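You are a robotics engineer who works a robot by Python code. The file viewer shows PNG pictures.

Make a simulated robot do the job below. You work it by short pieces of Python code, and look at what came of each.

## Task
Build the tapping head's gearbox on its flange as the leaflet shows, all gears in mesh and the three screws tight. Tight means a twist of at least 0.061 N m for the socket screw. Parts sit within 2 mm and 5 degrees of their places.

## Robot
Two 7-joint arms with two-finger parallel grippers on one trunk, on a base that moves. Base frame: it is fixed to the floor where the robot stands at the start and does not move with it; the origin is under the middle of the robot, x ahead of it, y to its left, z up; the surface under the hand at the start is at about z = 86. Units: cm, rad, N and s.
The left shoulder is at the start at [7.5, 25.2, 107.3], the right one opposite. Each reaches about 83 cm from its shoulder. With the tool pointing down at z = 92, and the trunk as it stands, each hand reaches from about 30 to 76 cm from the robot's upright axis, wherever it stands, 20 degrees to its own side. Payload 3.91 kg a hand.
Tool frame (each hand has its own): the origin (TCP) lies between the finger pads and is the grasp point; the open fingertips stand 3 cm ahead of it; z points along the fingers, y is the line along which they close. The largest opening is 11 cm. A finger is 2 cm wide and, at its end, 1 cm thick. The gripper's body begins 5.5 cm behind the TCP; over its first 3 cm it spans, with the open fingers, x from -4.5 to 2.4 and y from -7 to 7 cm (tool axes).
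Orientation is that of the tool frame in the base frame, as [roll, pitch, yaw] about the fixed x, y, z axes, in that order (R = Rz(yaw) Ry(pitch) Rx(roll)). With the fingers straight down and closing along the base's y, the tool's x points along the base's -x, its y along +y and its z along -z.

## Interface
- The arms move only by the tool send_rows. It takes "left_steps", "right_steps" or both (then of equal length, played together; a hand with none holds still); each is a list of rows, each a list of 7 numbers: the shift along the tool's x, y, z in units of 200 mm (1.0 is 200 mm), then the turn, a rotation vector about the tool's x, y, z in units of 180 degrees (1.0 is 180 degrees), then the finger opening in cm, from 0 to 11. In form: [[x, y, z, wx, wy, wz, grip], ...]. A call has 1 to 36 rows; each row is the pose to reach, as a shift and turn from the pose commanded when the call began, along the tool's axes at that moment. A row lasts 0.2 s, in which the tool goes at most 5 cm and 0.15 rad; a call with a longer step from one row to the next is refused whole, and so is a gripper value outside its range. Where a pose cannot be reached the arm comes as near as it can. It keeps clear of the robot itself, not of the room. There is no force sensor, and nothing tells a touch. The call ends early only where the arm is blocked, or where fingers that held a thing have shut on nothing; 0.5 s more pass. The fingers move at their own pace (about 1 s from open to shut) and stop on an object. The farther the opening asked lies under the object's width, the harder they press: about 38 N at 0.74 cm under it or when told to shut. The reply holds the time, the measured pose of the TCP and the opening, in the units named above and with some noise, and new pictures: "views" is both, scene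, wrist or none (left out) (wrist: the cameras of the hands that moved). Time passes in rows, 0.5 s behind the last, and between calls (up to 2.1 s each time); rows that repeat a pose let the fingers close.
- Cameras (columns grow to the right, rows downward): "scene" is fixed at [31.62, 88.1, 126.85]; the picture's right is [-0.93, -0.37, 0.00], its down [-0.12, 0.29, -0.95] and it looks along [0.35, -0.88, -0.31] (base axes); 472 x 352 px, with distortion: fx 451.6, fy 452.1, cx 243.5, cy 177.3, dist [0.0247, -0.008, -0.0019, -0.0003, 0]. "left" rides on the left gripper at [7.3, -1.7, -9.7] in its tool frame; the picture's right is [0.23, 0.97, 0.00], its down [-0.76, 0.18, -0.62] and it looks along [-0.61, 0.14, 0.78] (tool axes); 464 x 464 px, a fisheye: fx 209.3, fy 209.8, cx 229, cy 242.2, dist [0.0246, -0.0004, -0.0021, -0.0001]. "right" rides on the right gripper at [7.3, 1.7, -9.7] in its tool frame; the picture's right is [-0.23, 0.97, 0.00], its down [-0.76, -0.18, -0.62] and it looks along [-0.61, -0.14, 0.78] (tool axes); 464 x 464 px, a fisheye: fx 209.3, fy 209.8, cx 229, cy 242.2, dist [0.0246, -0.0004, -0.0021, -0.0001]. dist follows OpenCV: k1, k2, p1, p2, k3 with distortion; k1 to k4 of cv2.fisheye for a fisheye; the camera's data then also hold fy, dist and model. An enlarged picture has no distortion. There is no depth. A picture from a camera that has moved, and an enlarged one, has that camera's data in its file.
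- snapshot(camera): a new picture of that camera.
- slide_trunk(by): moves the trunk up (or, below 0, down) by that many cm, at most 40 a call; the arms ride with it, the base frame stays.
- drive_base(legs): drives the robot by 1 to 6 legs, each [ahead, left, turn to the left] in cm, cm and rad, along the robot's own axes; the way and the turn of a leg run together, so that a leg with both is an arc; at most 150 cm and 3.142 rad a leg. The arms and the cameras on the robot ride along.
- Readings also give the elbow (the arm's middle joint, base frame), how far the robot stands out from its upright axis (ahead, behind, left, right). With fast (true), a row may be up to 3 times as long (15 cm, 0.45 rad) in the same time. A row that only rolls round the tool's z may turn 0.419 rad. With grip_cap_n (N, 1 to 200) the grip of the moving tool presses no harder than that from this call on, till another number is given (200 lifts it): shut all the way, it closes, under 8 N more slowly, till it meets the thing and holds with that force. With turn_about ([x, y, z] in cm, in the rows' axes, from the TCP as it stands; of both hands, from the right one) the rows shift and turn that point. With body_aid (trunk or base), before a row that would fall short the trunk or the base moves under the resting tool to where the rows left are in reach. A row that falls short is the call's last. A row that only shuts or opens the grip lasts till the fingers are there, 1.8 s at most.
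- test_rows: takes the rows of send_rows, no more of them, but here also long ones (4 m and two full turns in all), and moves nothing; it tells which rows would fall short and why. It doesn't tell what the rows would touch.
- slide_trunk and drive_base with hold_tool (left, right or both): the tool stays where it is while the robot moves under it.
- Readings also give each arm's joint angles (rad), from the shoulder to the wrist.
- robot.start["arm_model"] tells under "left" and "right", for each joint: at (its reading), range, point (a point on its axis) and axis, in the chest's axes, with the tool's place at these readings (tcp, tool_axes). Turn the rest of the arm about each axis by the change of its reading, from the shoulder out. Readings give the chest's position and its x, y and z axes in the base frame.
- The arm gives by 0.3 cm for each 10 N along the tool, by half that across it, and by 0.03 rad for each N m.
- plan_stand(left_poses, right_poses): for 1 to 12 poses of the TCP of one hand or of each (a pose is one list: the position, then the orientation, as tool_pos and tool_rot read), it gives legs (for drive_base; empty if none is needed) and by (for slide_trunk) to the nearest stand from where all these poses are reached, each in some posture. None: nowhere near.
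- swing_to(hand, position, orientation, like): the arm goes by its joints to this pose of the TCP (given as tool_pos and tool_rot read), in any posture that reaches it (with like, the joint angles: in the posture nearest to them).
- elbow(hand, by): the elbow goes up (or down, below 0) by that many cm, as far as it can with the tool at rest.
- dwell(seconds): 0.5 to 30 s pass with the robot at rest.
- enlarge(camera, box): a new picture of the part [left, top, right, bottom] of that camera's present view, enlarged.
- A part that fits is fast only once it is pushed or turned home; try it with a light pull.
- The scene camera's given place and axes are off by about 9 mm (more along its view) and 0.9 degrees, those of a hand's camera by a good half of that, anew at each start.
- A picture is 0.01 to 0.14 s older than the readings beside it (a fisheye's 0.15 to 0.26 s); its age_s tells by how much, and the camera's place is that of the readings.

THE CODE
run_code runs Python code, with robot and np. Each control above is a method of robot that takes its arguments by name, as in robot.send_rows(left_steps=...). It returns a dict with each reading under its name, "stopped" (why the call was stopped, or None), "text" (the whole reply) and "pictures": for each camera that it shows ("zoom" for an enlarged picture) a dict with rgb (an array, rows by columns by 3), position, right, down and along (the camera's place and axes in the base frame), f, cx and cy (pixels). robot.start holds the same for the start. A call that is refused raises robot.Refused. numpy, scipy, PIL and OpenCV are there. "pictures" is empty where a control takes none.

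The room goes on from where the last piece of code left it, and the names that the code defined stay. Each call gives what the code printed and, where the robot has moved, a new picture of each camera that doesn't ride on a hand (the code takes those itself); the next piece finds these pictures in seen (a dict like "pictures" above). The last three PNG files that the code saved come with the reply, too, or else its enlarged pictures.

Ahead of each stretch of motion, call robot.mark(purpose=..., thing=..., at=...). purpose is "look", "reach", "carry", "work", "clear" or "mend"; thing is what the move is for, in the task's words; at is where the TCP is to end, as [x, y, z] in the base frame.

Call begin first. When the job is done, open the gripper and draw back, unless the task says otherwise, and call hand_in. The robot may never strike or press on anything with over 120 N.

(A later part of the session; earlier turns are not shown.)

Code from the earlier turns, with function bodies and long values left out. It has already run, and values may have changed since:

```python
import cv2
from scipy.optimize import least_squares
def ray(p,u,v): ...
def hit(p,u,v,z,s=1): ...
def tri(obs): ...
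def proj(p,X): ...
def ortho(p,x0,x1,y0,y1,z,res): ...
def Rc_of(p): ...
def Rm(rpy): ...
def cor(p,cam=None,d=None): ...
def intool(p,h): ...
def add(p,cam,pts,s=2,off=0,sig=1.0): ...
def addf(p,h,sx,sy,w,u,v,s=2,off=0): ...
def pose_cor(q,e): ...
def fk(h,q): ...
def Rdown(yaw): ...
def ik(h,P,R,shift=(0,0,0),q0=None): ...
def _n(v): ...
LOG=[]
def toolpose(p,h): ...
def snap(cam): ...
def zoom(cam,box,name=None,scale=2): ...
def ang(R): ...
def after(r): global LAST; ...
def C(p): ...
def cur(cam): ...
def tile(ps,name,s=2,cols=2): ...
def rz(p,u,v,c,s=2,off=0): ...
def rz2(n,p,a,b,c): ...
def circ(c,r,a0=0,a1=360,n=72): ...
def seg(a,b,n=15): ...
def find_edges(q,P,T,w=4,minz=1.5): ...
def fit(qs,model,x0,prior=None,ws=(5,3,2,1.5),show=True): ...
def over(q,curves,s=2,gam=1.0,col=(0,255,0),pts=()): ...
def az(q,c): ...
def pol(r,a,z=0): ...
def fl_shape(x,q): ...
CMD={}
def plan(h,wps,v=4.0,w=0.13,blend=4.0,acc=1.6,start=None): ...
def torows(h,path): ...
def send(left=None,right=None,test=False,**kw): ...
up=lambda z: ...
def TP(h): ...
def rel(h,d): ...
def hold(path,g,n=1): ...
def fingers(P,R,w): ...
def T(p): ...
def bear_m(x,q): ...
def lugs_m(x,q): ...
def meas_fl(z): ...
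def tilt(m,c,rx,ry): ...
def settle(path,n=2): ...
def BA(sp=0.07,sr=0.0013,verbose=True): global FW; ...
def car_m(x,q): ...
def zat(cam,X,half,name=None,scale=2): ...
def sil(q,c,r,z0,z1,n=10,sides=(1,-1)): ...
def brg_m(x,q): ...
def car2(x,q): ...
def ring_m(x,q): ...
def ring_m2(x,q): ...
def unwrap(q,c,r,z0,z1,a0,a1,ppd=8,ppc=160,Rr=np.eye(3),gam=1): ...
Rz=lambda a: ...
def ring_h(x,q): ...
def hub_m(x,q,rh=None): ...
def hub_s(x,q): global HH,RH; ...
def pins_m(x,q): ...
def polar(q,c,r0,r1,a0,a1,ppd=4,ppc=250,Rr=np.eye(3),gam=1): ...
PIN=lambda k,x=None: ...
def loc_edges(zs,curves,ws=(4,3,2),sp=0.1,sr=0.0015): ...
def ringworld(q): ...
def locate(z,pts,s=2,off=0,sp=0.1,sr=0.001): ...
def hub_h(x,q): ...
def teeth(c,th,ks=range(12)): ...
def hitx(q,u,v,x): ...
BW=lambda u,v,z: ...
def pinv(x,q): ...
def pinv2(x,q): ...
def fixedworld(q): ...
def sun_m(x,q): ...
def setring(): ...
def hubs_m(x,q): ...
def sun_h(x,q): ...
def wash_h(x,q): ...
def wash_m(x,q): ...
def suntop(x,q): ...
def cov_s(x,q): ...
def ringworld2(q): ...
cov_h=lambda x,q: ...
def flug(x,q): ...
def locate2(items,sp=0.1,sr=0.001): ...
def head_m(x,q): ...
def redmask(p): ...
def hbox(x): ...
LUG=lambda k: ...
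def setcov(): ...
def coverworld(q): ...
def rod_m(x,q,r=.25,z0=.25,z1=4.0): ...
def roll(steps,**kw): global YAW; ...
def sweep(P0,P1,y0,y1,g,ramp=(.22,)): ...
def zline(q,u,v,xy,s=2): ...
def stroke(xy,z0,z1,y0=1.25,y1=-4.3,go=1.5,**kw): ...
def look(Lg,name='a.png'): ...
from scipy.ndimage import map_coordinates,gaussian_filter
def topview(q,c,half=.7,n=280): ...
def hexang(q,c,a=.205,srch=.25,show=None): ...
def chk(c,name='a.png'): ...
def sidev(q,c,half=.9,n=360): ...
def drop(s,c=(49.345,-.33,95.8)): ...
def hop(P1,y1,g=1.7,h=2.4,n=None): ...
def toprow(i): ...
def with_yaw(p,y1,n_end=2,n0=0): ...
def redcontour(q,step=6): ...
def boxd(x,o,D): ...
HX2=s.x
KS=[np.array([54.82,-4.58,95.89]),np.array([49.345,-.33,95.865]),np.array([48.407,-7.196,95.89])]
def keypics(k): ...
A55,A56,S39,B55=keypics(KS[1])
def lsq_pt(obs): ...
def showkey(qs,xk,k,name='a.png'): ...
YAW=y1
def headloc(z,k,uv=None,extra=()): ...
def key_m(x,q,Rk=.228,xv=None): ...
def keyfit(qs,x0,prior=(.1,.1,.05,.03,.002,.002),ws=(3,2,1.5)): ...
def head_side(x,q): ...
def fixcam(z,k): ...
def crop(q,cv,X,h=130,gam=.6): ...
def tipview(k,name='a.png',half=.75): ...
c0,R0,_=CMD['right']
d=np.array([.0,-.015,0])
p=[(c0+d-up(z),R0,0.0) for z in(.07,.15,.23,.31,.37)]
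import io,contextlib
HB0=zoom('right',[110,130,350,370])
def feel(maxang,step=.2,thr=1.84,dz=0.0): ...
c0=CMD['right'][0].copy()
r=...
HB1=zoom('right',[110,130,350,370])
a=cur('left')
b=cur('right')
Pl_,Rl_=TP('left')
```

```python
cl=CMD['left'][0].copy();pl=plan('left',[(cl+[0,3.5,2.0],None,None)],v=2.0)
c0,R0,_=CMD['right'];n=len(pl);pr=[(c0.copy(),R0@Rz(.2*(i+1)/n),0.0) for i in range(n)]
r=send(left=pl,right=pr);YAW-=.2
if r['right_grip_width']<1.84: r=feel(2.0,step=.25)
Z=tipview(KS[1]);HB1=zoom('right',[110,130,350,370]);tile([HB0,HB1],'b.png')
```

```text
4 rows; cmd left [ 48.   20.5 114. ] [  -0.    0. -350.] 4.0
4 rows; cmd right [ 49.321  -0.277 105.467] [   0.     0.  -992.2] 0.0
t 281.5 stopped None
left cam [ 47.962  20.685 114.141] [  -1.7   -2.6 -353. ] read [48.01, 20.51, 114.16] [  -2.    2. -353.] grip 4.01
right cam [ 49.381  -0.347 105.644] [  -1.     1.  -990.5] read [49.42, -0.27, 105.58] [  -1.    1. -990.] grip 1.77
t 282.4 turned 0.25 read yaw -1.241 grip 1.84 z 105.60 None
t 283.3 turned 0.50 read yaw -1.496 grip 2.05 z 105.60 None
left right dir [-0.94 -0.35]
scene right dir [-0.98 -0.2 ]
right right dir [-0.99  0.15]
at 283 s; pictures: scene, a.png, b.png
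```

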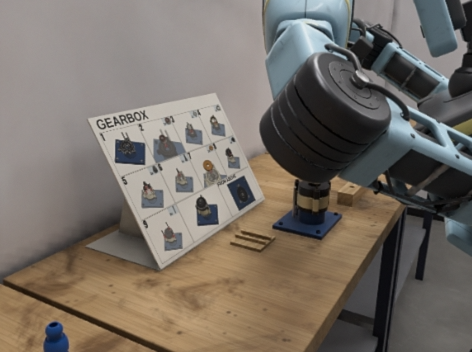

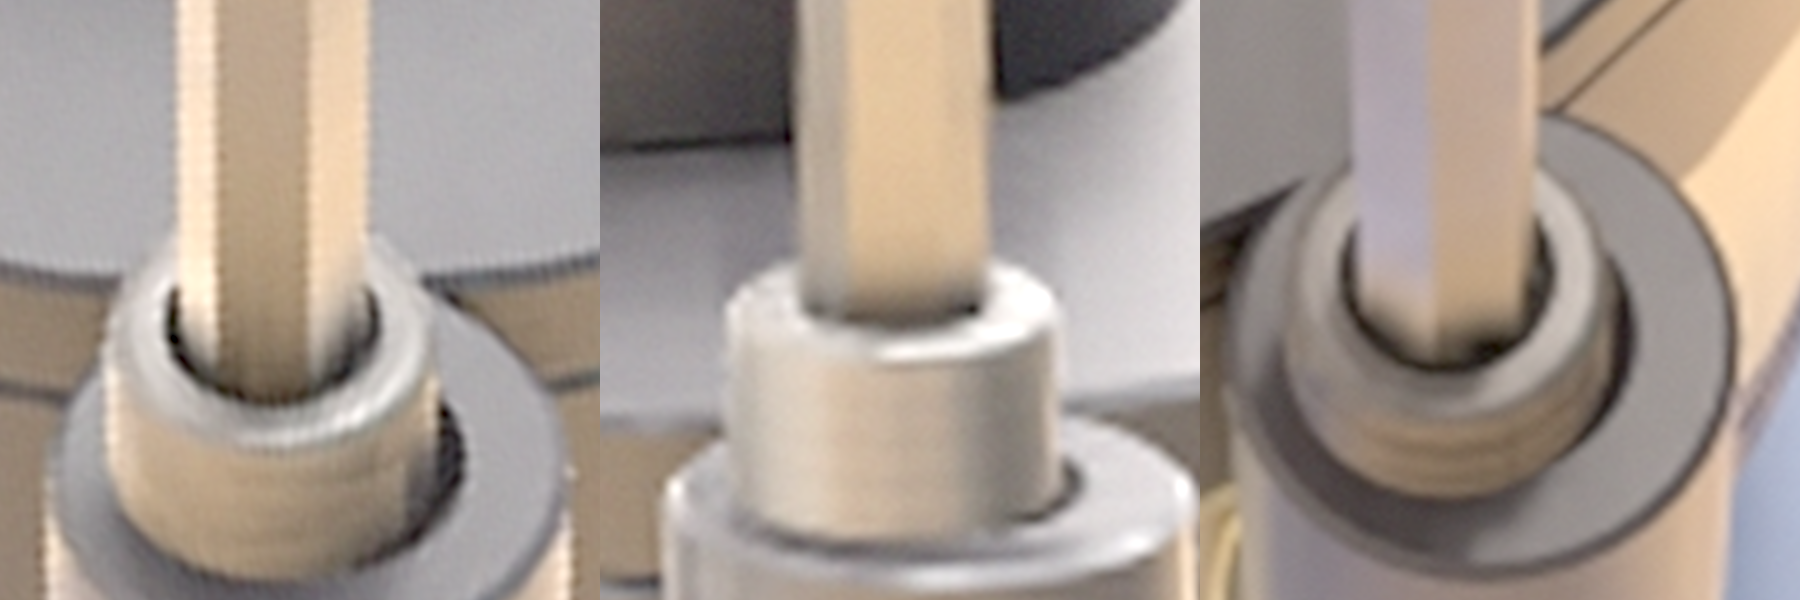

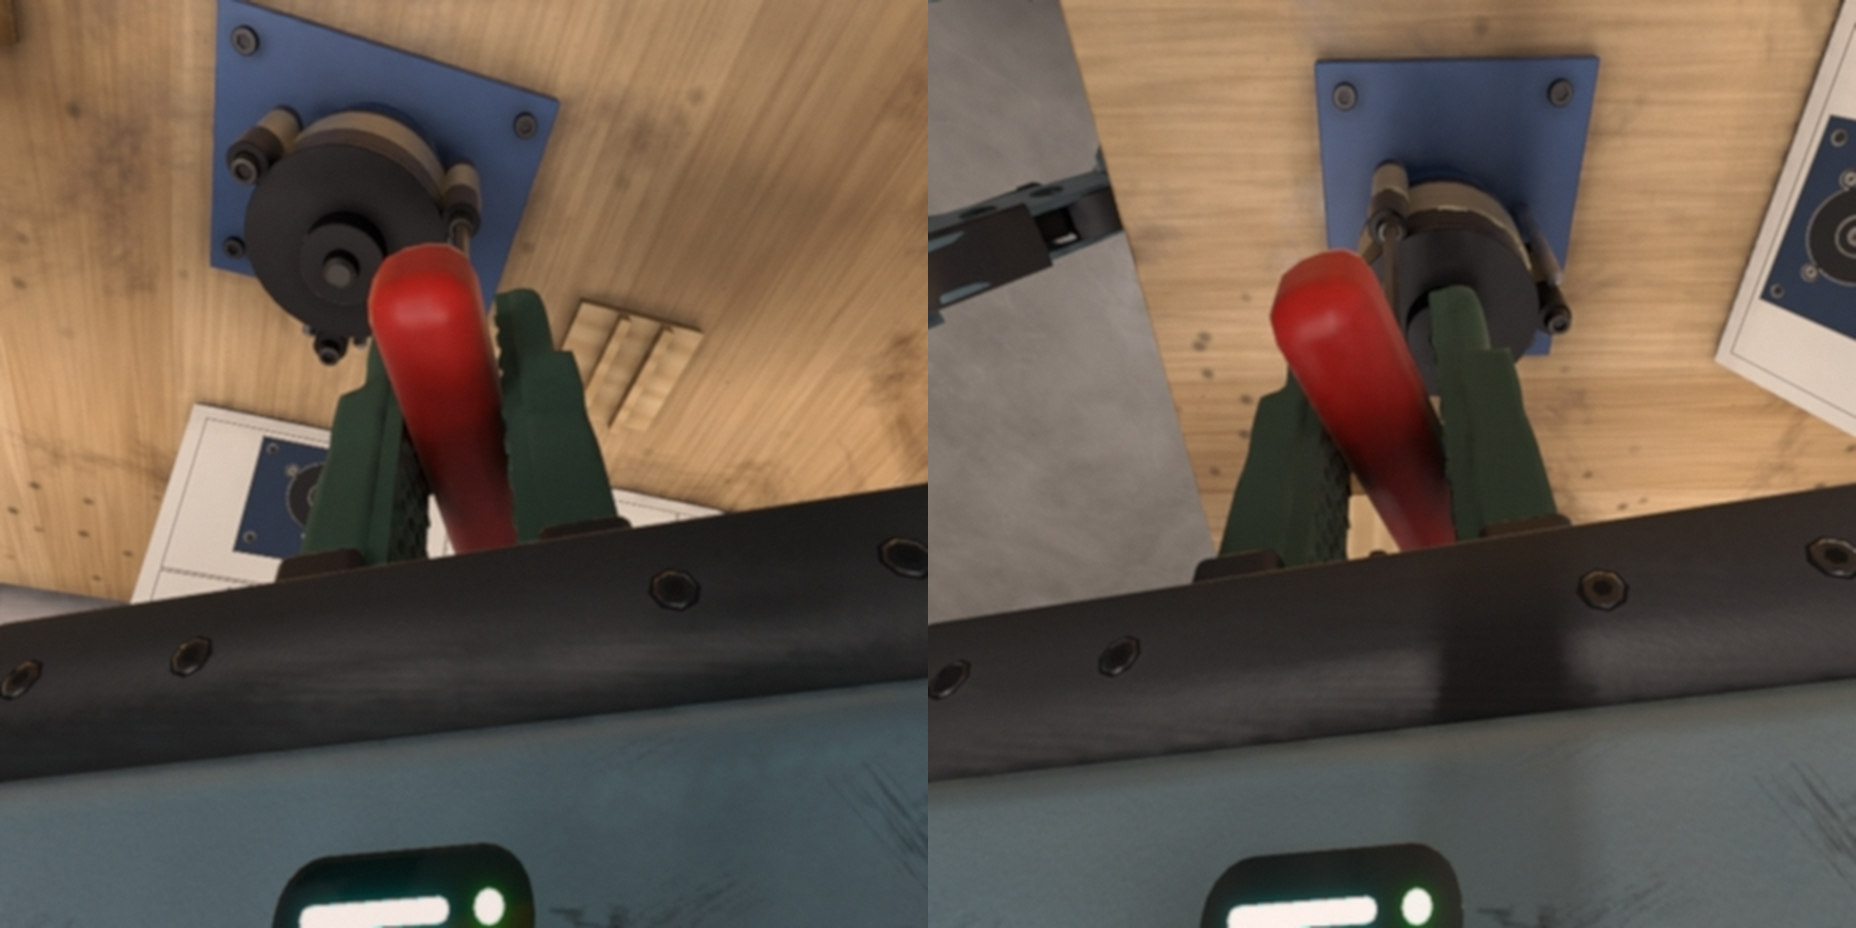

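```python
r=roll([(CMD['right'][0].copy(),YAW-.1,0.0),(CMD['right'][0].copy(),YAW-.14,0.0)],grip_cap_n=10)
def lag(z=None):
    z=z or zoom('right',[170,170,290,290]);q=T(z);a=q['rgb'].astype(float)
    f=gaussian_filter((a[...,0]+3)/(a[...,1]+3),1.0);m=(f>2.1).astype(np.uint8)
    cs,_=cv2.findContours(m,cv2.RETR_EXTERNAL,cv2.CHAIN_APPROX_NONE);c=max(cs,key=cv2.contourArea)[:,0].astype(float);c=c[c[:,1]<c[:,1].min()+150][::4]
    D=np.array([_n(q['along']+q['right']*(u-q['cx'])/q['f']+q['down']*(v-q['cy'])/q['f']) for u,v in c])
    s=least_squares(lambda x:np.concatenate([boxd(np.array([x[0],0,x[2],x[1]]+list(HX2[4:8])+[0,0]),q['position'],D)/.03,[x[0]/.1,(x[2]+.6)/.1]]),[0,0,-.6],loss='soft_l1')
    print('handle in tool: x %.2f z %.2f angle %.3f'%(s.x[0],s.x[2],s.x[1]));return s.x[1]
lag(HB0);lg=lag()
Z=tipview(KS[1])
```

```text
2 rows; cmd [ 49.321  -0.277 105.461] yaw -1.632 0.0 q [2.691, 0.267, -1.651, 1.827, -1.021, 1.508, 0.016]
t 284.5 stopped None
left cam [ 47.91   20.711 114.158] [  -1.1   -2.3 -352.9] read [47.96, 20.53, 114.19] [  -2.    2. -353.] grip 4.01
right cam [ 49.339  -0.332 105.594] [    3.7     0.2 -1634.2] read [49.43, -0.3, 105.59] [    4.     1. -1634.] grip 2.19
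handle in tool: x -0.07 z -0.45 angle -0.029
handle in tool: x 0.01 z -0.67 angle -0.225
left right dir [-0.94 -0.35]
scene right dir [-0.98 -0.2 ]
right right dir [-0.96  0.27]
at 285 s; pictures: scene, a.png
```

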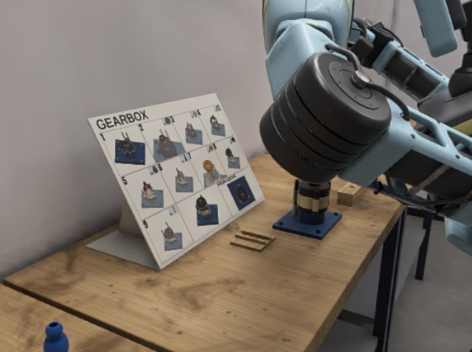

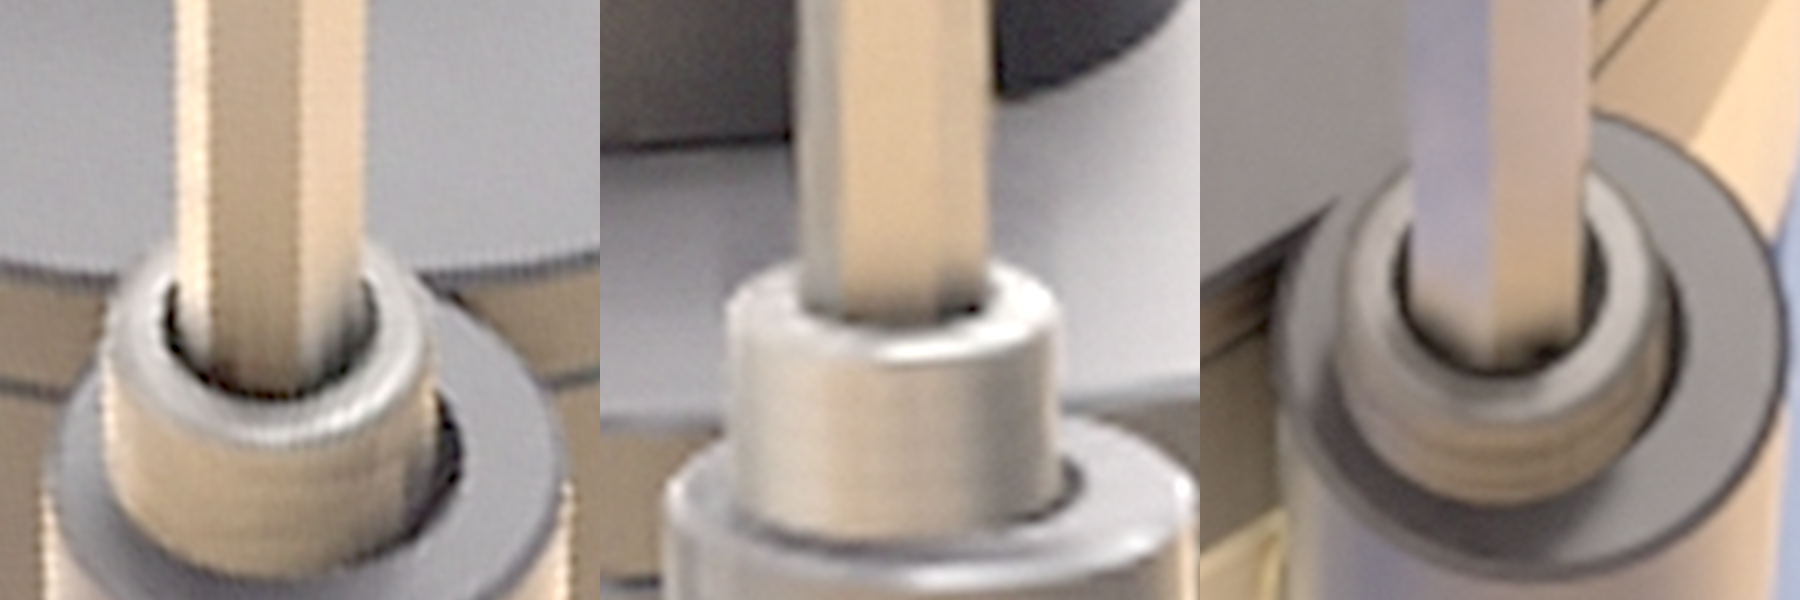

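```python
def ease(lagv):
    c0=CMD['right'][0].copy();y=YAW;a=lagv+.03
    return roll([(c0,y+a*f,0.0) for f in(.3,.65,.9,1,1)])
def keyhop(P1,y1,h=2.3,n=14):
    P0=CMD['right'][0].copy();P1=np.array(P1,float);out=[];sm=lambda a:(lambda b:b*b*(3-2*b))(np.clip(a,0,1))
    m=n-4;w=np.minimum(1,np.minimum(np.arange(1,m+1),np.arange(m,0,-1))/2.0);f=np.concatenate([[0,0,0],np.cumsum(w)/w.sum(),[1]]);print('roll/row',abs(y1-YAW)/w.sum())
    top=P0[2]+h
    for i in range(n):
        P=P0+(P1-P0)*sm((i+1-3.2)/(n-5.5));P[2]=min(P0[2]+h*sm((i+1)/5.5),P1[2]+(top-P1[2])*sm((n-1-i)/4.5));out.append((P,YAW+(y1-YAW)*f[i],0.0))
    return out+[out[-1]]*3
r=ease(.21)
if r['right_grip_width']<1.79:
    tg=np.array([54.79,-4.56,106.2])
    robot.mark(purpose='reach',thing='second screw',at=[54.79,-4.56,105.5])
    r=roll(keyhop(tg,1.213),fast=True)
    Z=tipview(KS[0])
    sh=[];AH=[zat('left',k,2) for k in KS];print([hexang(C(a),k-up(.05),show=sh) for a,k in zip(AH,KS)]);tile(sh,'b.png',s=1,cols=3)
```

```text
5 rows; cmd [ 49.321  -0.277 105.461] yaw -1.392 0.0 q [2.653, 0.267, -1.607, 1.826, -1.051, 1.546, -0.202]
t 285.6 stopped None
left cam [ 47.928  20.655 114.167] [  -0.7   -2.1 -353. ] read [47.98, 20.47, 114.19] [  -1.    1. -353.] grip 4.01
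right cam [ 49.307  -0.331 105.652] [   -1.6    -0.6 -1395.2] read [49.42, -0.29, 105.6] [    0.    -1. -1394.] grip 1.78
roll/row 0.2894675003712403
17 rows; cmd [ 54.79  -4.56 106.2 ] yaw 1.213 0.0 q [2.436, 0.351, -1.4, 1.721, -1.23, 1.791, -2.913]
t 289.1 stopped None
left cam [ 47.866  20.642 114.137] [  -0.5   -0.9 -353.6] read [48.09, 20.56, 114.17] [  -1.    1. -353.] grip 4.01
right cam [ 54.858  -4.527 106.663] [   2.9   -3.4 1208.8] read [54.81, -4.65, 106.6] [   2.   -3. 1210.] grip 1.79
left right dir [-0.89 -0.46]
scene right dir [-0.97 -0.25]
right right dir [ 0.84 -0.54]
[(np.float64(56.5), array([54.85 , -4.509, 95.84 ]), np.float64(30.5)), (np.float64(50.5), array([49.309, -0.226, 95.815]), np.float64(42.7)), (np.float64(42.0), array([48.368, -7.12 , 95.84 ]), np.float64(55.6))]
at 289 s; pictures: scene, a.png, b.png
```

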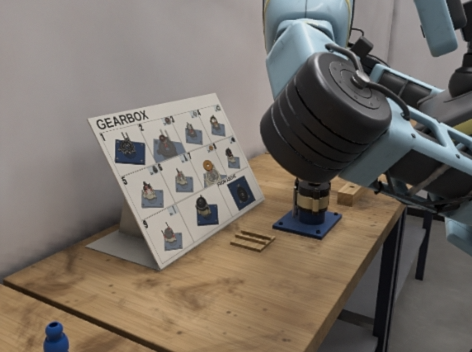

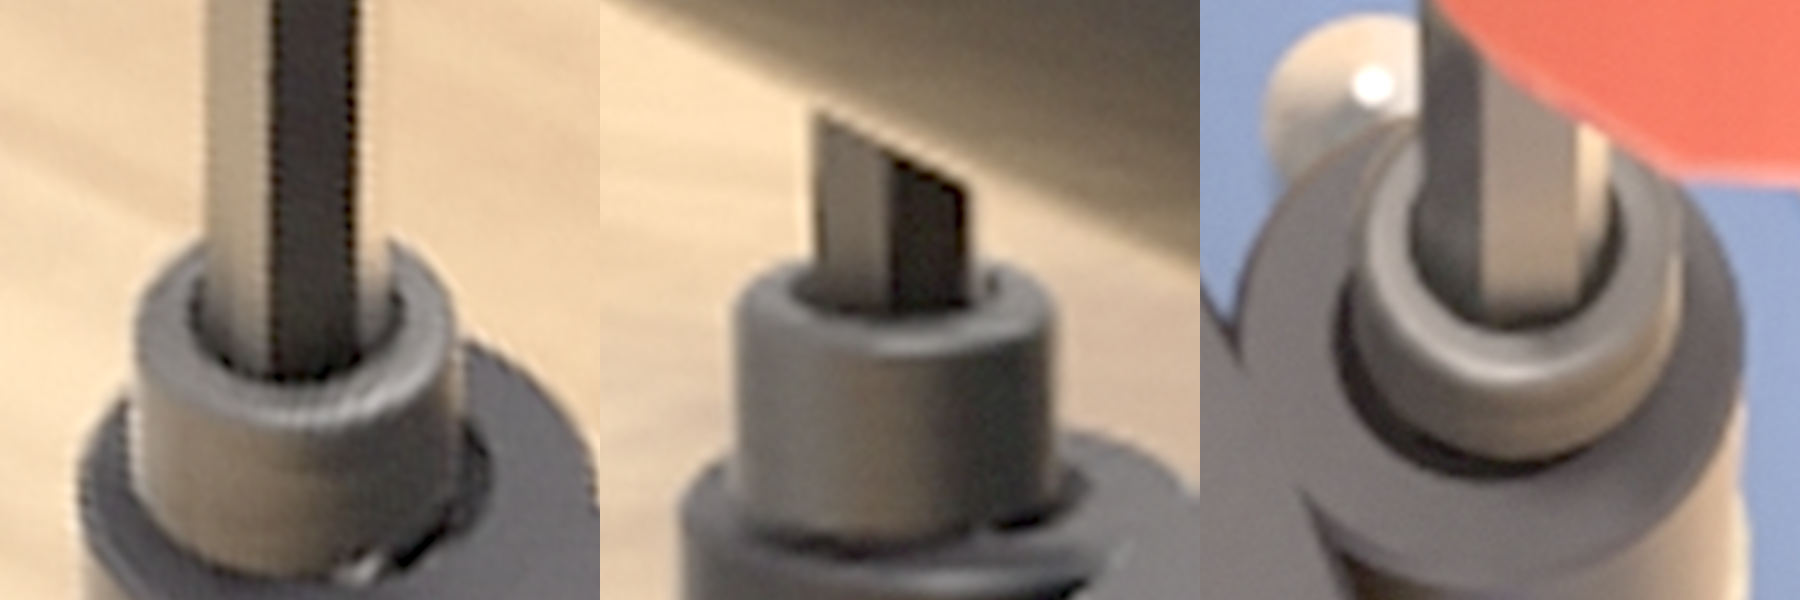

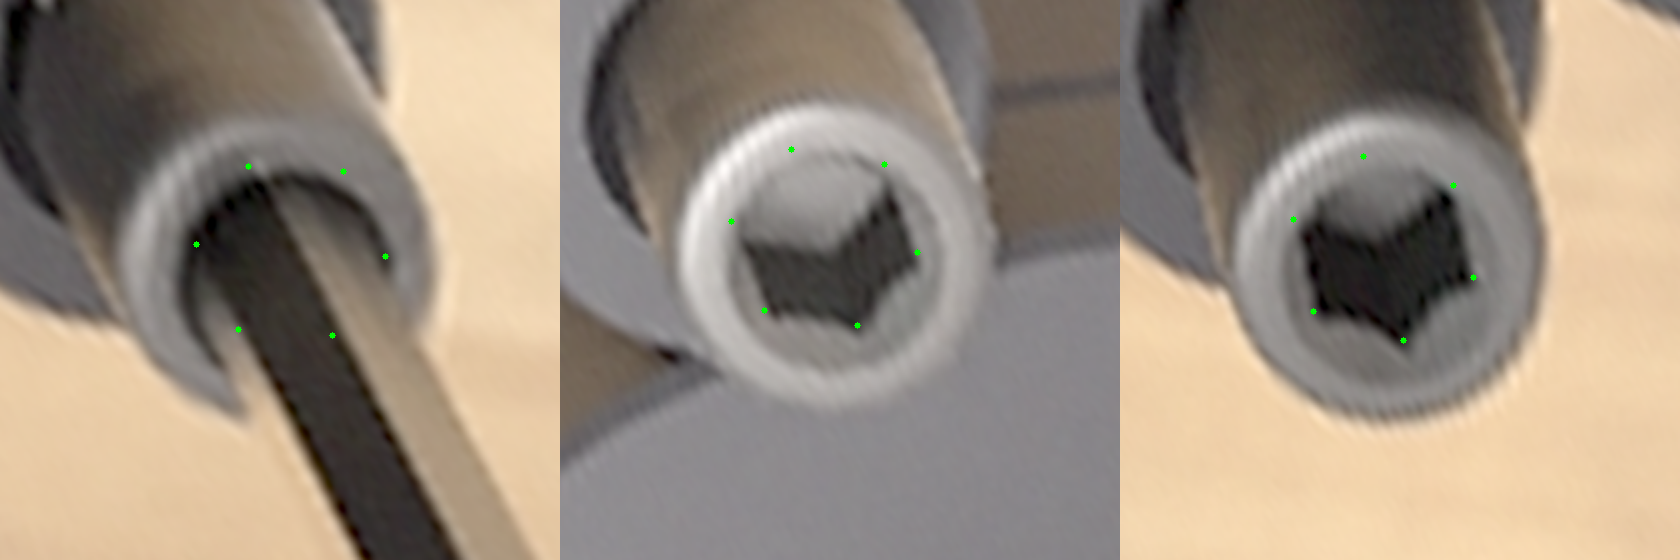

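```python
HB2=zoom('right',[110,130,350,370]);lag(HB0);lag(HB2);lag()
S42=zat('scene',KS[1]+up(.6),2.9)
def avg(cam,X,h,n=6):
    zs=[zat(cam,X,h) for _ in range(n)];z=dict(zs[0]);z['rgb']=np.mean([a['rgb'] for a in zs],0).astype(np.uint8);return z
i0=sidev(C(S39),[49.37,-.33,95.7],half=.7,n=560);i1=sidev(C(S42),[49.37,-.33,95.7],half=.7,n=560)
def prof(i): return gaussian_filter(i[:,230:330].mean((1,2)).astype(float),1.5)
p0,p1=prof(i0),prof(i1)
def shift(a,b,lo,hi):
    a=np.gradient(a);b=np.gradient(b);s=np.arange(-15,15.01,.25);v=np.arange(lo,hi);c=[np.corrcoef(a[v],np.interp(v+k,np.arange(len(b)),b))[0,1] for k in s];return s[int(np.argmax(c))]/400,max(c)
print('head top',shift(p0,p1,150,290),'lug edge',shift(p0,p1,465,530))
tile([i0,i1],'a.png',s=1);tile([HB0,HB2],'b.png')
```

```text
handle in tool: x -0.07 z -0.45 angle -0.029
handle in tool: x -0.08 z 0.42 angle -0.010
handle in tool: x -0.16 z 0.66 angle -0.029
head top (np.float64(0.008125), np.float64(0.9643899243139227)) lug edge (np.float64(0.00375), np.float64(0.9312137796287411))
at 289 s; pictures: a.png, b.png
```

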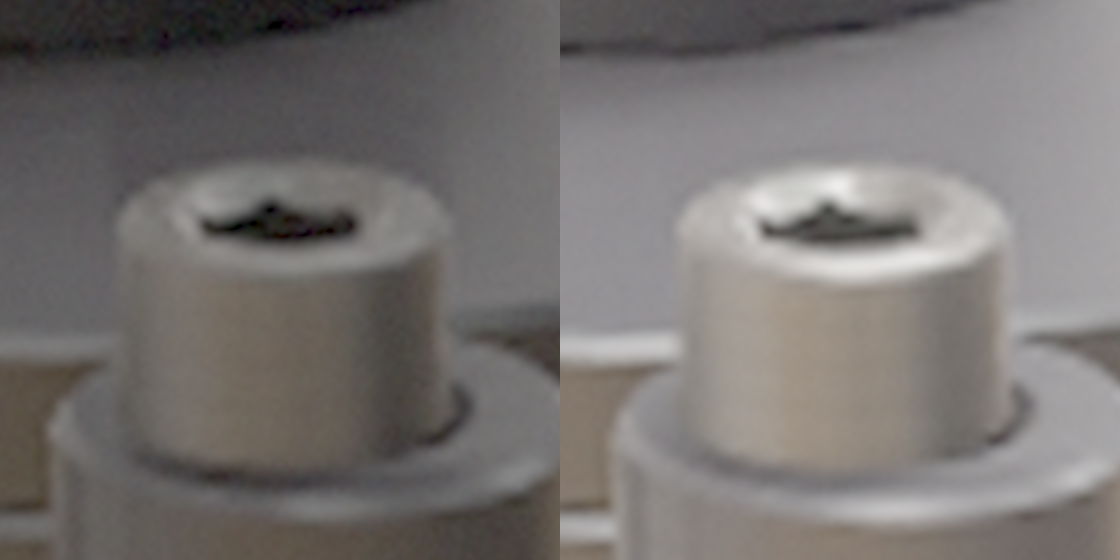

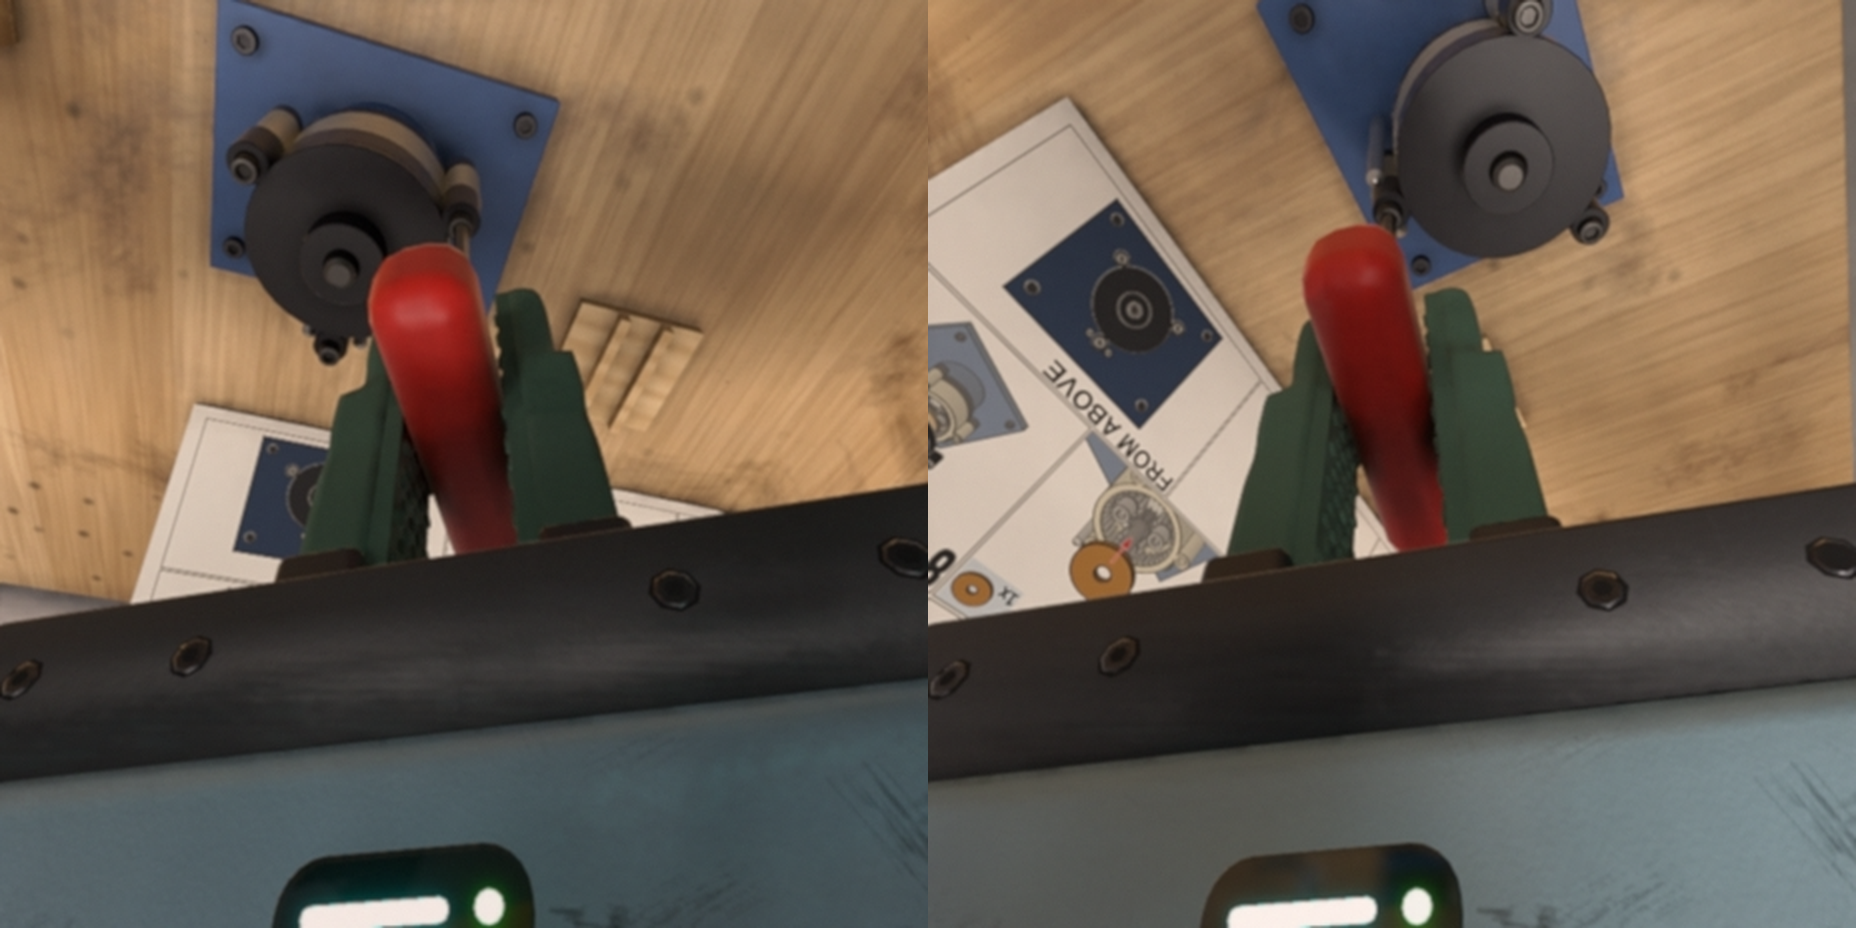

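```python
c0=CMD['right'][0].copy();B=c0+up(.14)
robot.mark(purpose='work',thing='second screw',at=B.tolist())
SB=avg('scene',KS[0],2.9)
y=YAW;r=roll([(c0+up(.1),y-.08,0.0)]+[(B,y-.08-.145*k,0.0) for k in range(1,6)])
Z=tipview(KS[0]);lag()
```

```text
6 rows; cmd [ 54.79  -4.56 106.34] yaw 0.408 0.0 q [2.505, 0.356, -1.484, 1.723, -1.185, 1.726, -2.133]
t 290.7 stopped None
left cam [ 47.906  20.622 114.147] [  -0.4   -0.9 -353.7] read [48.13, 20.55, 114.18] [  -1.    1. -353.] grip 4.01
right cam [ 54.929  -4.602 106.459] [ -1.   -5.4 406.9] read [54.95, -4.5, 106.37] [ -0.  -3. 407.] grip 1.79
left right dir [-0.89 -0.46]
scene right dir [-0.97 -0.25]
right right dir [ 0.2  -0.98]
handle in tool: x -0.12 z 0.54 angle -0.037
at 291 s; pictures: scene, a.png
```

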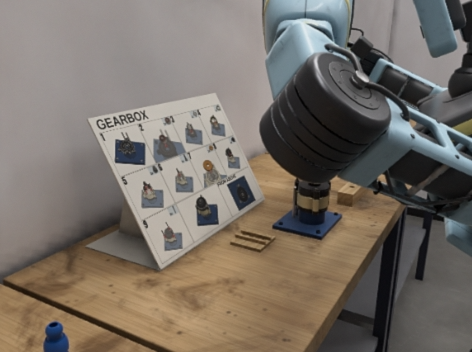

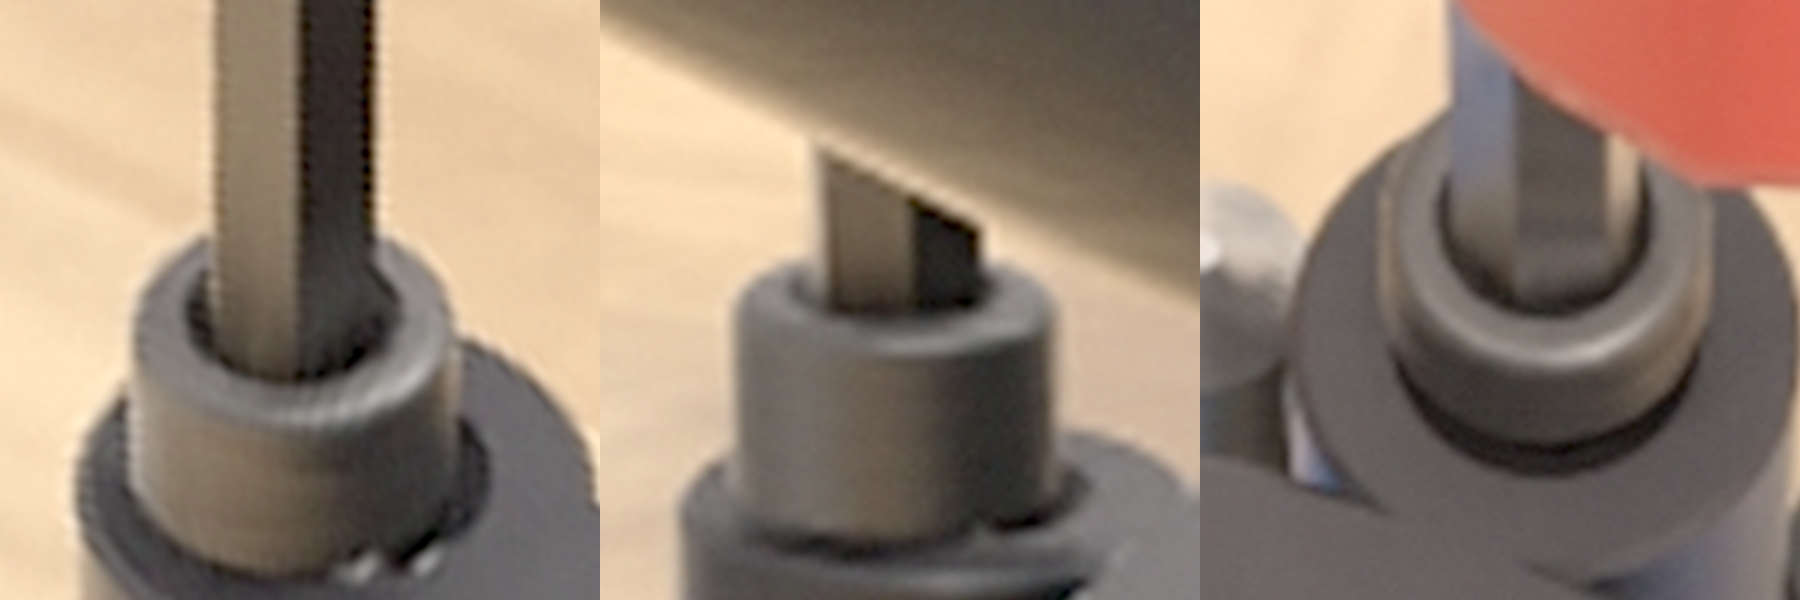

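```python
c0=CMD['right'][0].copy()
r=roll(sweep(c0,c0-up(.06),YAW,YAW-2.55,0.0,ramp=(.14,.28)))
if r['right_grip_width']<2.05 and not r['stopped']: r=feel(2.0,step=.25,thr=2.05)
Z=tipview(KS[0]);lg=lag()
```

```text
9 rows; cmd [ 54.79  -4.56 106.28] yaw -2.142 0.0 q [2.686, 0.354, -1.707, 1.724, -1.044, 1.559, 0.332]
t 292.8 stopped None
left cam [ 48.053  20.621 114.237] [   0.6    0.4 -353.8] read [48.0, 20.64, 114.34] [  -1.    1. -353.] grip 4.01
right cam [ 54.808  -4.626 106.473] [    0.8    -0.4 -2139.8] read [54.83, -4.62, 106.33] [    3.    -3. -2141.] grip 1.79
t 293.4 turned 0.25 read yaw -2.386 grip 1.79 z 106.33 None
t 294.0 turned 0.50 read yaw -2.644 grip 1.79 z 106.33 None
t 294.6 turned 0.75 read yaw -2.890 grip 1.79 z 106.33 None
t 295.1 turned 1.00 read yaw -3.139 grip 1.85 z 106.33 None
t 295.7 turned 1.25 read yaw 2.896 grip 1.89 z 106.33 None
t 296.5 turned 1.50 read yaw 2.642 grip 1.98 z 106.33 None
t 297.3 turned 1.75 read yaw 2.386 grip 2.18 z 106.32 None
left right dir [-0.89 -0.46]
scene right dir [-0.97 -0.25]
right right dir [0.82 0.57]
handle in tool: x 0.07 z 0.12 angle -0.200
at 297 s; pictures: scene, a.png
```

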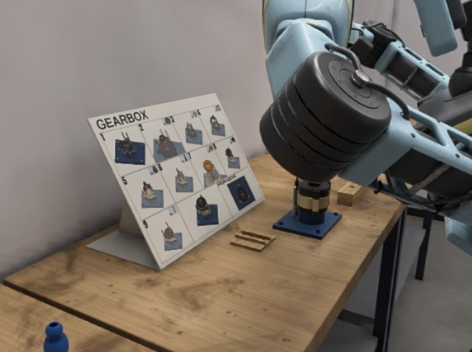

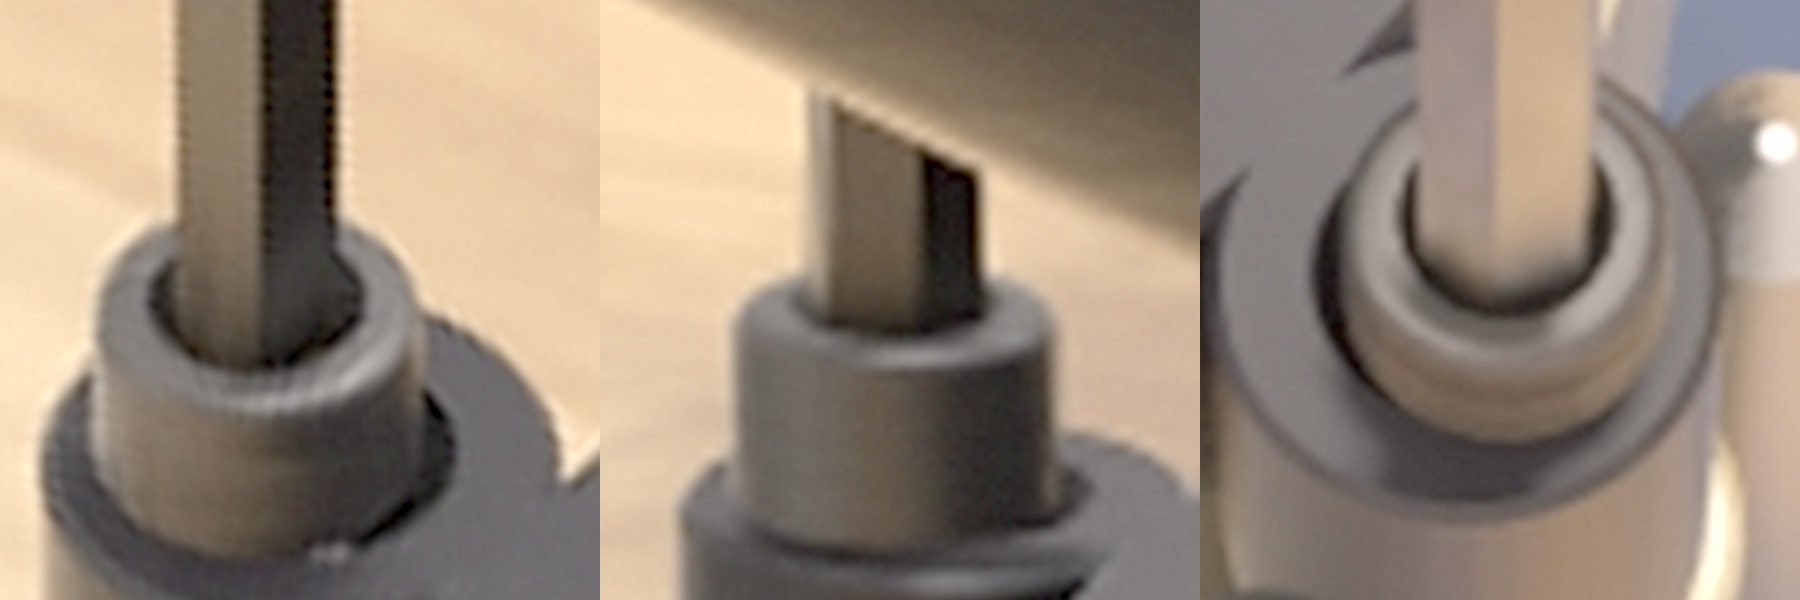

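```python
SC=avg('scene',KS[0],2.9)
c0=CMD['right'][0].copy();y=YAW
r=roll([(c0,y+a,0.0) for a in(.06,.13,.2,.26,.31)])
r=roll([(c0+up(.04),YAW+.02,0.0),(c0+up(.08),YAW+.03,0.0)],grip_cap_n=25)
lag();SD=avg('scene',KS[0],2.9)
II=[sidev(C(s),[54.84,-4.58,95.7],half=.7,n=560) for s in(SB,SC,SD)]
def prof2(i,a,b): return gaussian_filter(i[:,a:b].mean((1,2)).astype(float),1.5)
for i in II[1:]: print('rim',shift(prof2(II[0],140,185),prof2(i,140,185),130,215),'front',shift(prof2(II[0],230,330),prof2(i,230,330),205,300))
tile(II,'a.png',s=1,cols=3)
```

```text
5 rows; cmd [ 54.79   -4.56  106.258] yaw -3.582 0.0 q [2.656, 0.354, -1.676, 1.724, -1.066, 1.583, 1.789]
t 298.7 stopped None
left cam [ 48.031  20.631 114.235] [   0.7    0.6 -353.9] read [47.98, 20.64, 114.33] [  -1.    1. -353.] grip 4.01
right cam [ 54.793  -4.492 106.446] [   0.4   -0.9 2700.5] read [54.82, -4.58, 106.33] [  -1.   -2. 2703.] grip 1.77
2 rows; cmd [ 54.79   -4.56  106.338] yaw -3.552 0.0 q [2.653, 0.354, -1.67, 1.723, -1.068, 1.588, 1.758]
t 299.4 stopped None
left cam [ 48.031  20.631 114.225] [   0.6    0.6 -353.9] read [47.98, 20.64, 114.33] [  -1.    1. -353.] grip 4.01
right cam [ 54.771  -4.579 106.596] [  -1.3   -1.3 2732.6] read [54.8, -4.57, 106.49] [  -1.   -1. 2734.] grip 1.75
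handle in tool: x 0.02 z 0.34 angle -0.017
rim (np.float64(0.0375), np.float64(0.954564862534501)) front (np.float64(0.0375), np.float64(0.8967304671196773))
rim (np.float64(0.0375), np.float64(0.9522381293815642)) front (np.float64(0.0375), np.float64(0.8651019717032613))
at 299 s; pictures: scene, a.png
```

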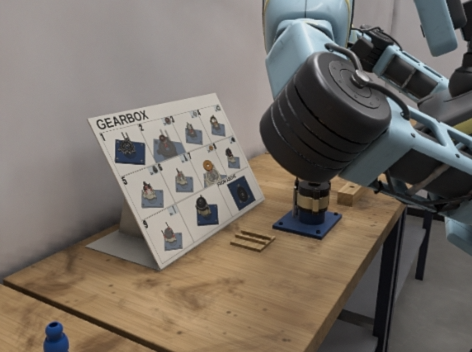

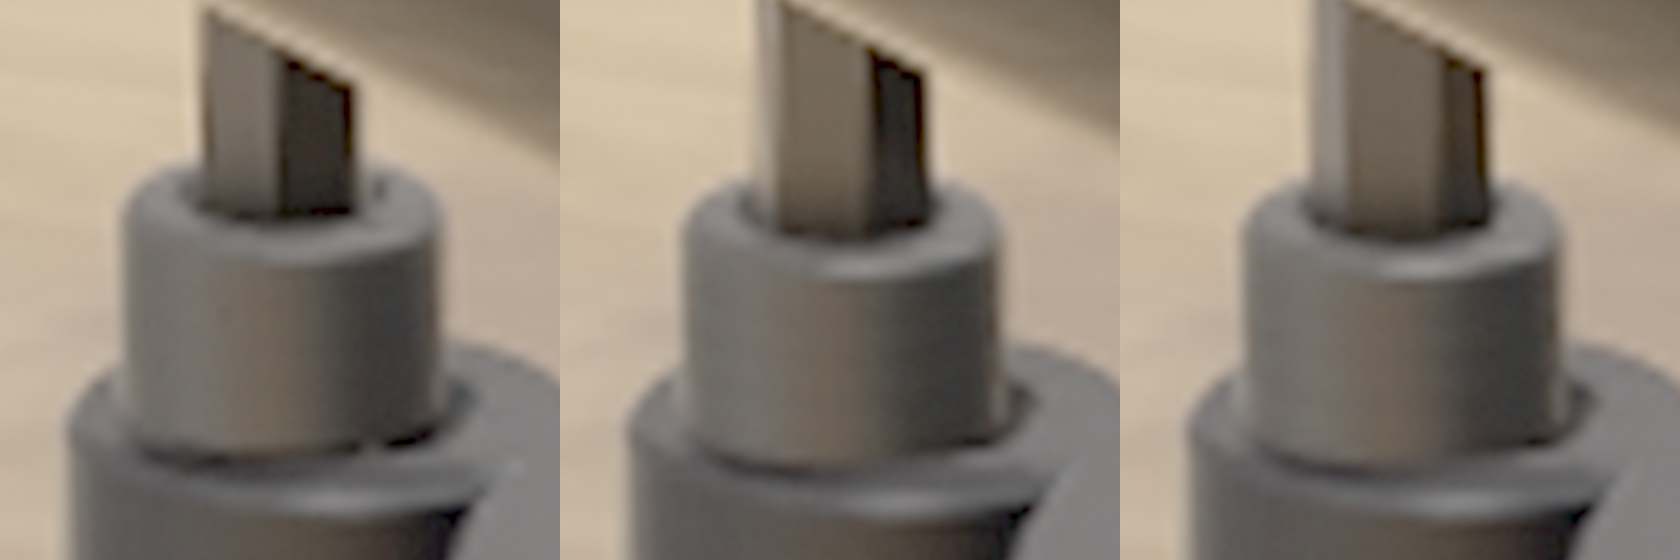

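```python
def shift(a,b,lo,hi):
    a=np.gradient(a);b=np.gradient(b);s=np.arange(-10,35.01,.25);v=np.arange(lo,hi);c=[np.corrcoef(a[v],np.interp(v+k,np.arange(len(b)),b))[0,1] for k in s];return round(s[int(np.argmax(c))]/400,4),round(max(c),2)
for i in II[1:]: print('rim',shift(prof2(II[0],140,185),prof2(i,140,185),130,215),'front',shift(prof2(II[0],230,330),prof2(i,230,330),205,300))
tg=np.array([48.38,-7.19,107.8])
robot.mark(purpose='reach',thing='first screw',at=[48.38,-7.19,106.3])
r=roll(keyhop(tg,0.724,h=3.2,n=17),fast=True)
lag()
Z=tipview(KS[2]+up(.5),half=1.2)
sh=[];AH=[zat('left',k,2) for k in KS];print([hexang(C(a),k-up(.05),show=sh) for a,k in zip(AH,KS)]);tile(sh,'b.png',s=1,cols=3)
```

```text
rim (np.float64(0.0406), np.float64(0.96)) front (np.float64(0.045), np.float64(0.94))
rim (np.float64(0.0406), np.float64(0.96)) front (np.float64(0.0462), np.float64(0.93))
roll/row 0.35633333333333334
20 rows; cmd [ 48.38  -7.19 107.8 ] yaw 0.724 0.0 q [2.489, 0.452, -1.351, 1.955, -1.11, 1.782, -2.272]
t 303.5 stopped None
left cam [ 48.041  20.632 114.225] [   0.7    0.6 -353.8] read [47.98, 20.64, 114.33] [  -1.    1. -353.] grip 4.01
right cam [ 48.477  -7.26  108.114] [  0.8   1.3 722.6] read [48.4, -7.25, 107.93] [  2.   2. 722.] grip 1.75
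handle in tool: x -0.10 z 0.68 angle -0.053
left right dir [-0.97 -0.24]
scene right dir [-0.98 -0.18]
right right dir [ 0.5  -0.87]
[(np.float64(41.0), array([54.909, -4.502, 95.84 ]), np.float64(51.2)), (np.float64(48.9), array([49.446, -0.258, 95.815]), np.float64(42.2)), (np.float64(42.5), array([48.498, -7.162, 95.84 ]), np.float64(58.1))]
at 304 s; pictures: scene, a.png, b.png
```

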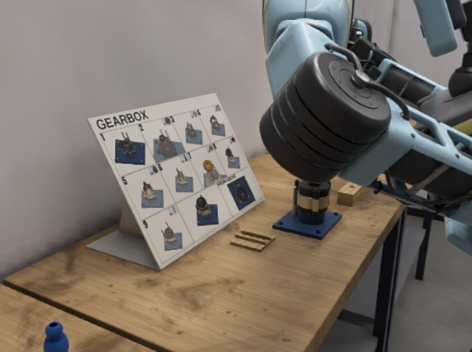

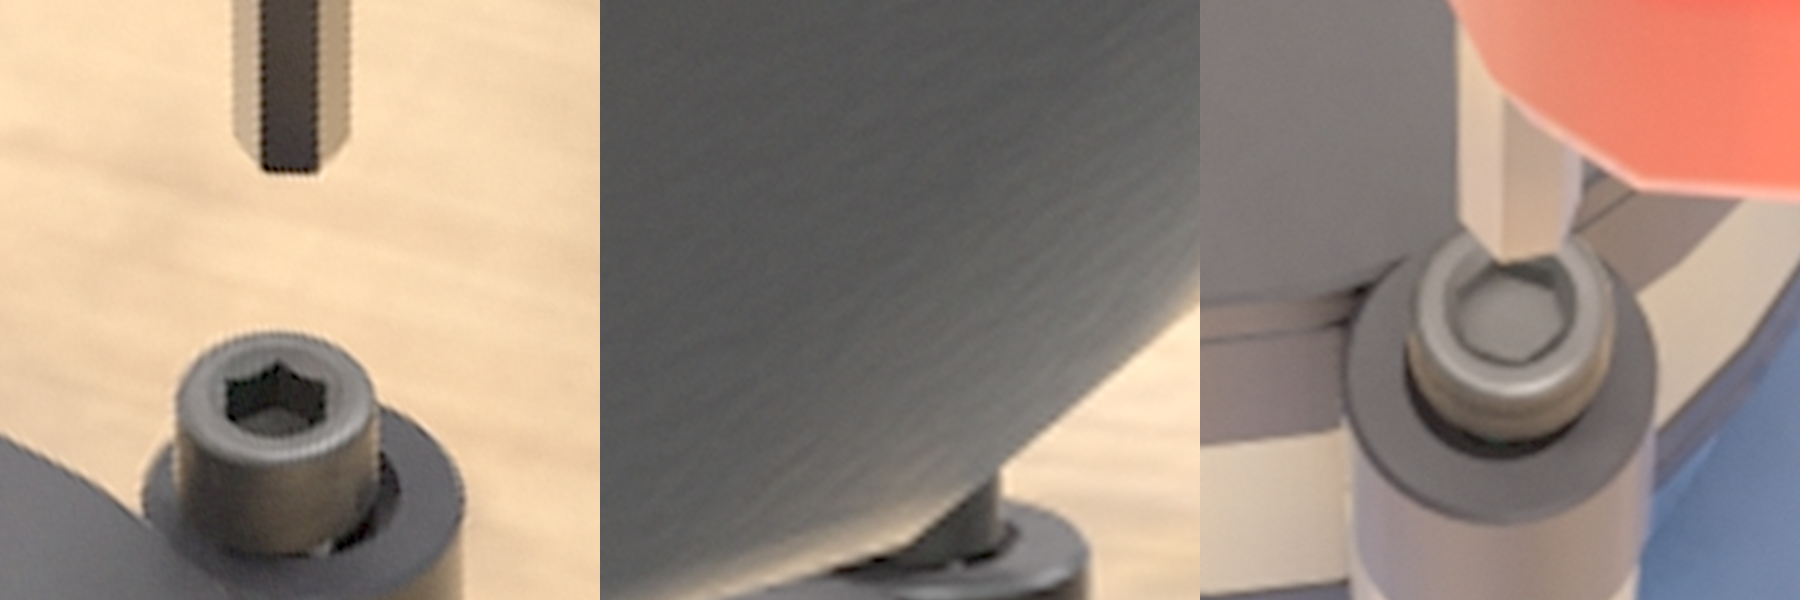

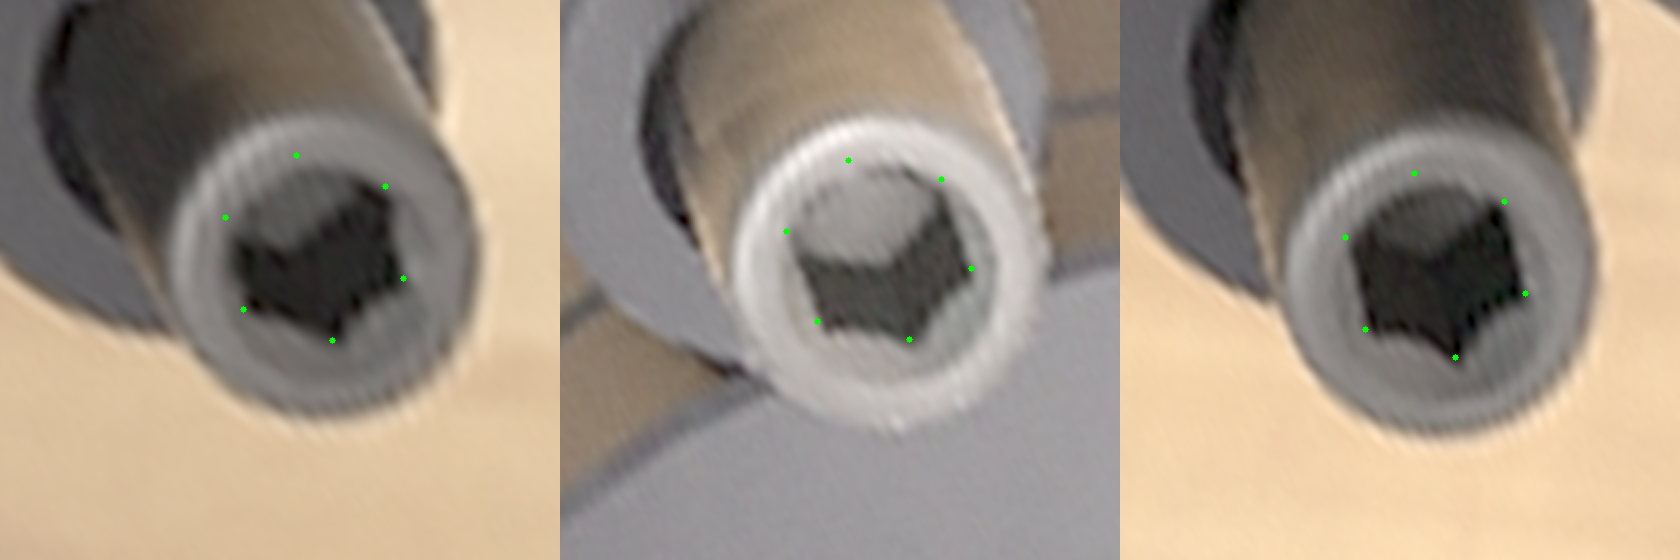

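```python
LB=avg('left',KS[2],2)
c0=CMD['right'][0].copy();d=np.array([.045,.06,0])
r=roll([(c0+d*f-up(z),YAW,0.0) for f,z in((.5,.15),(1,.5),(1,.85),(1,1.1),(1,1.28),(1,1.42),(1,1.54),(1,1.63),(1,1.66),(1,1.66))])
Z=tipview(KS[2]);lag()
```

```text
10 rows; cmd [ 48.425  -7.13  106.14 ] yaw 0.724 0.0 q [2.461, 0.457, -1.363, 1.983, -1.141, 1.761, -2.262]
t 305.6 stopped None
left cam [ 48.022  20.631 114.236] [   0.6    0.5 -353.9] read [47.97, 20.64, 114.33] [  -1.    1. -353.] grip 4.01
right cam [ 48.371  -7.227 106.488] [  0.9  -2.2 722.8] read [48.57, -7.06, 106.25] [  0.   0. 722.] grip 1.75
left right dir [-0.97 -0.24]
scene right dir [-0.98 -0.18]
right right dir [ 0.49 -0.87]
handle in tool: x -0.10 z 0.67 angle -0.051
at 306 s; pictures: scene, a.png
```

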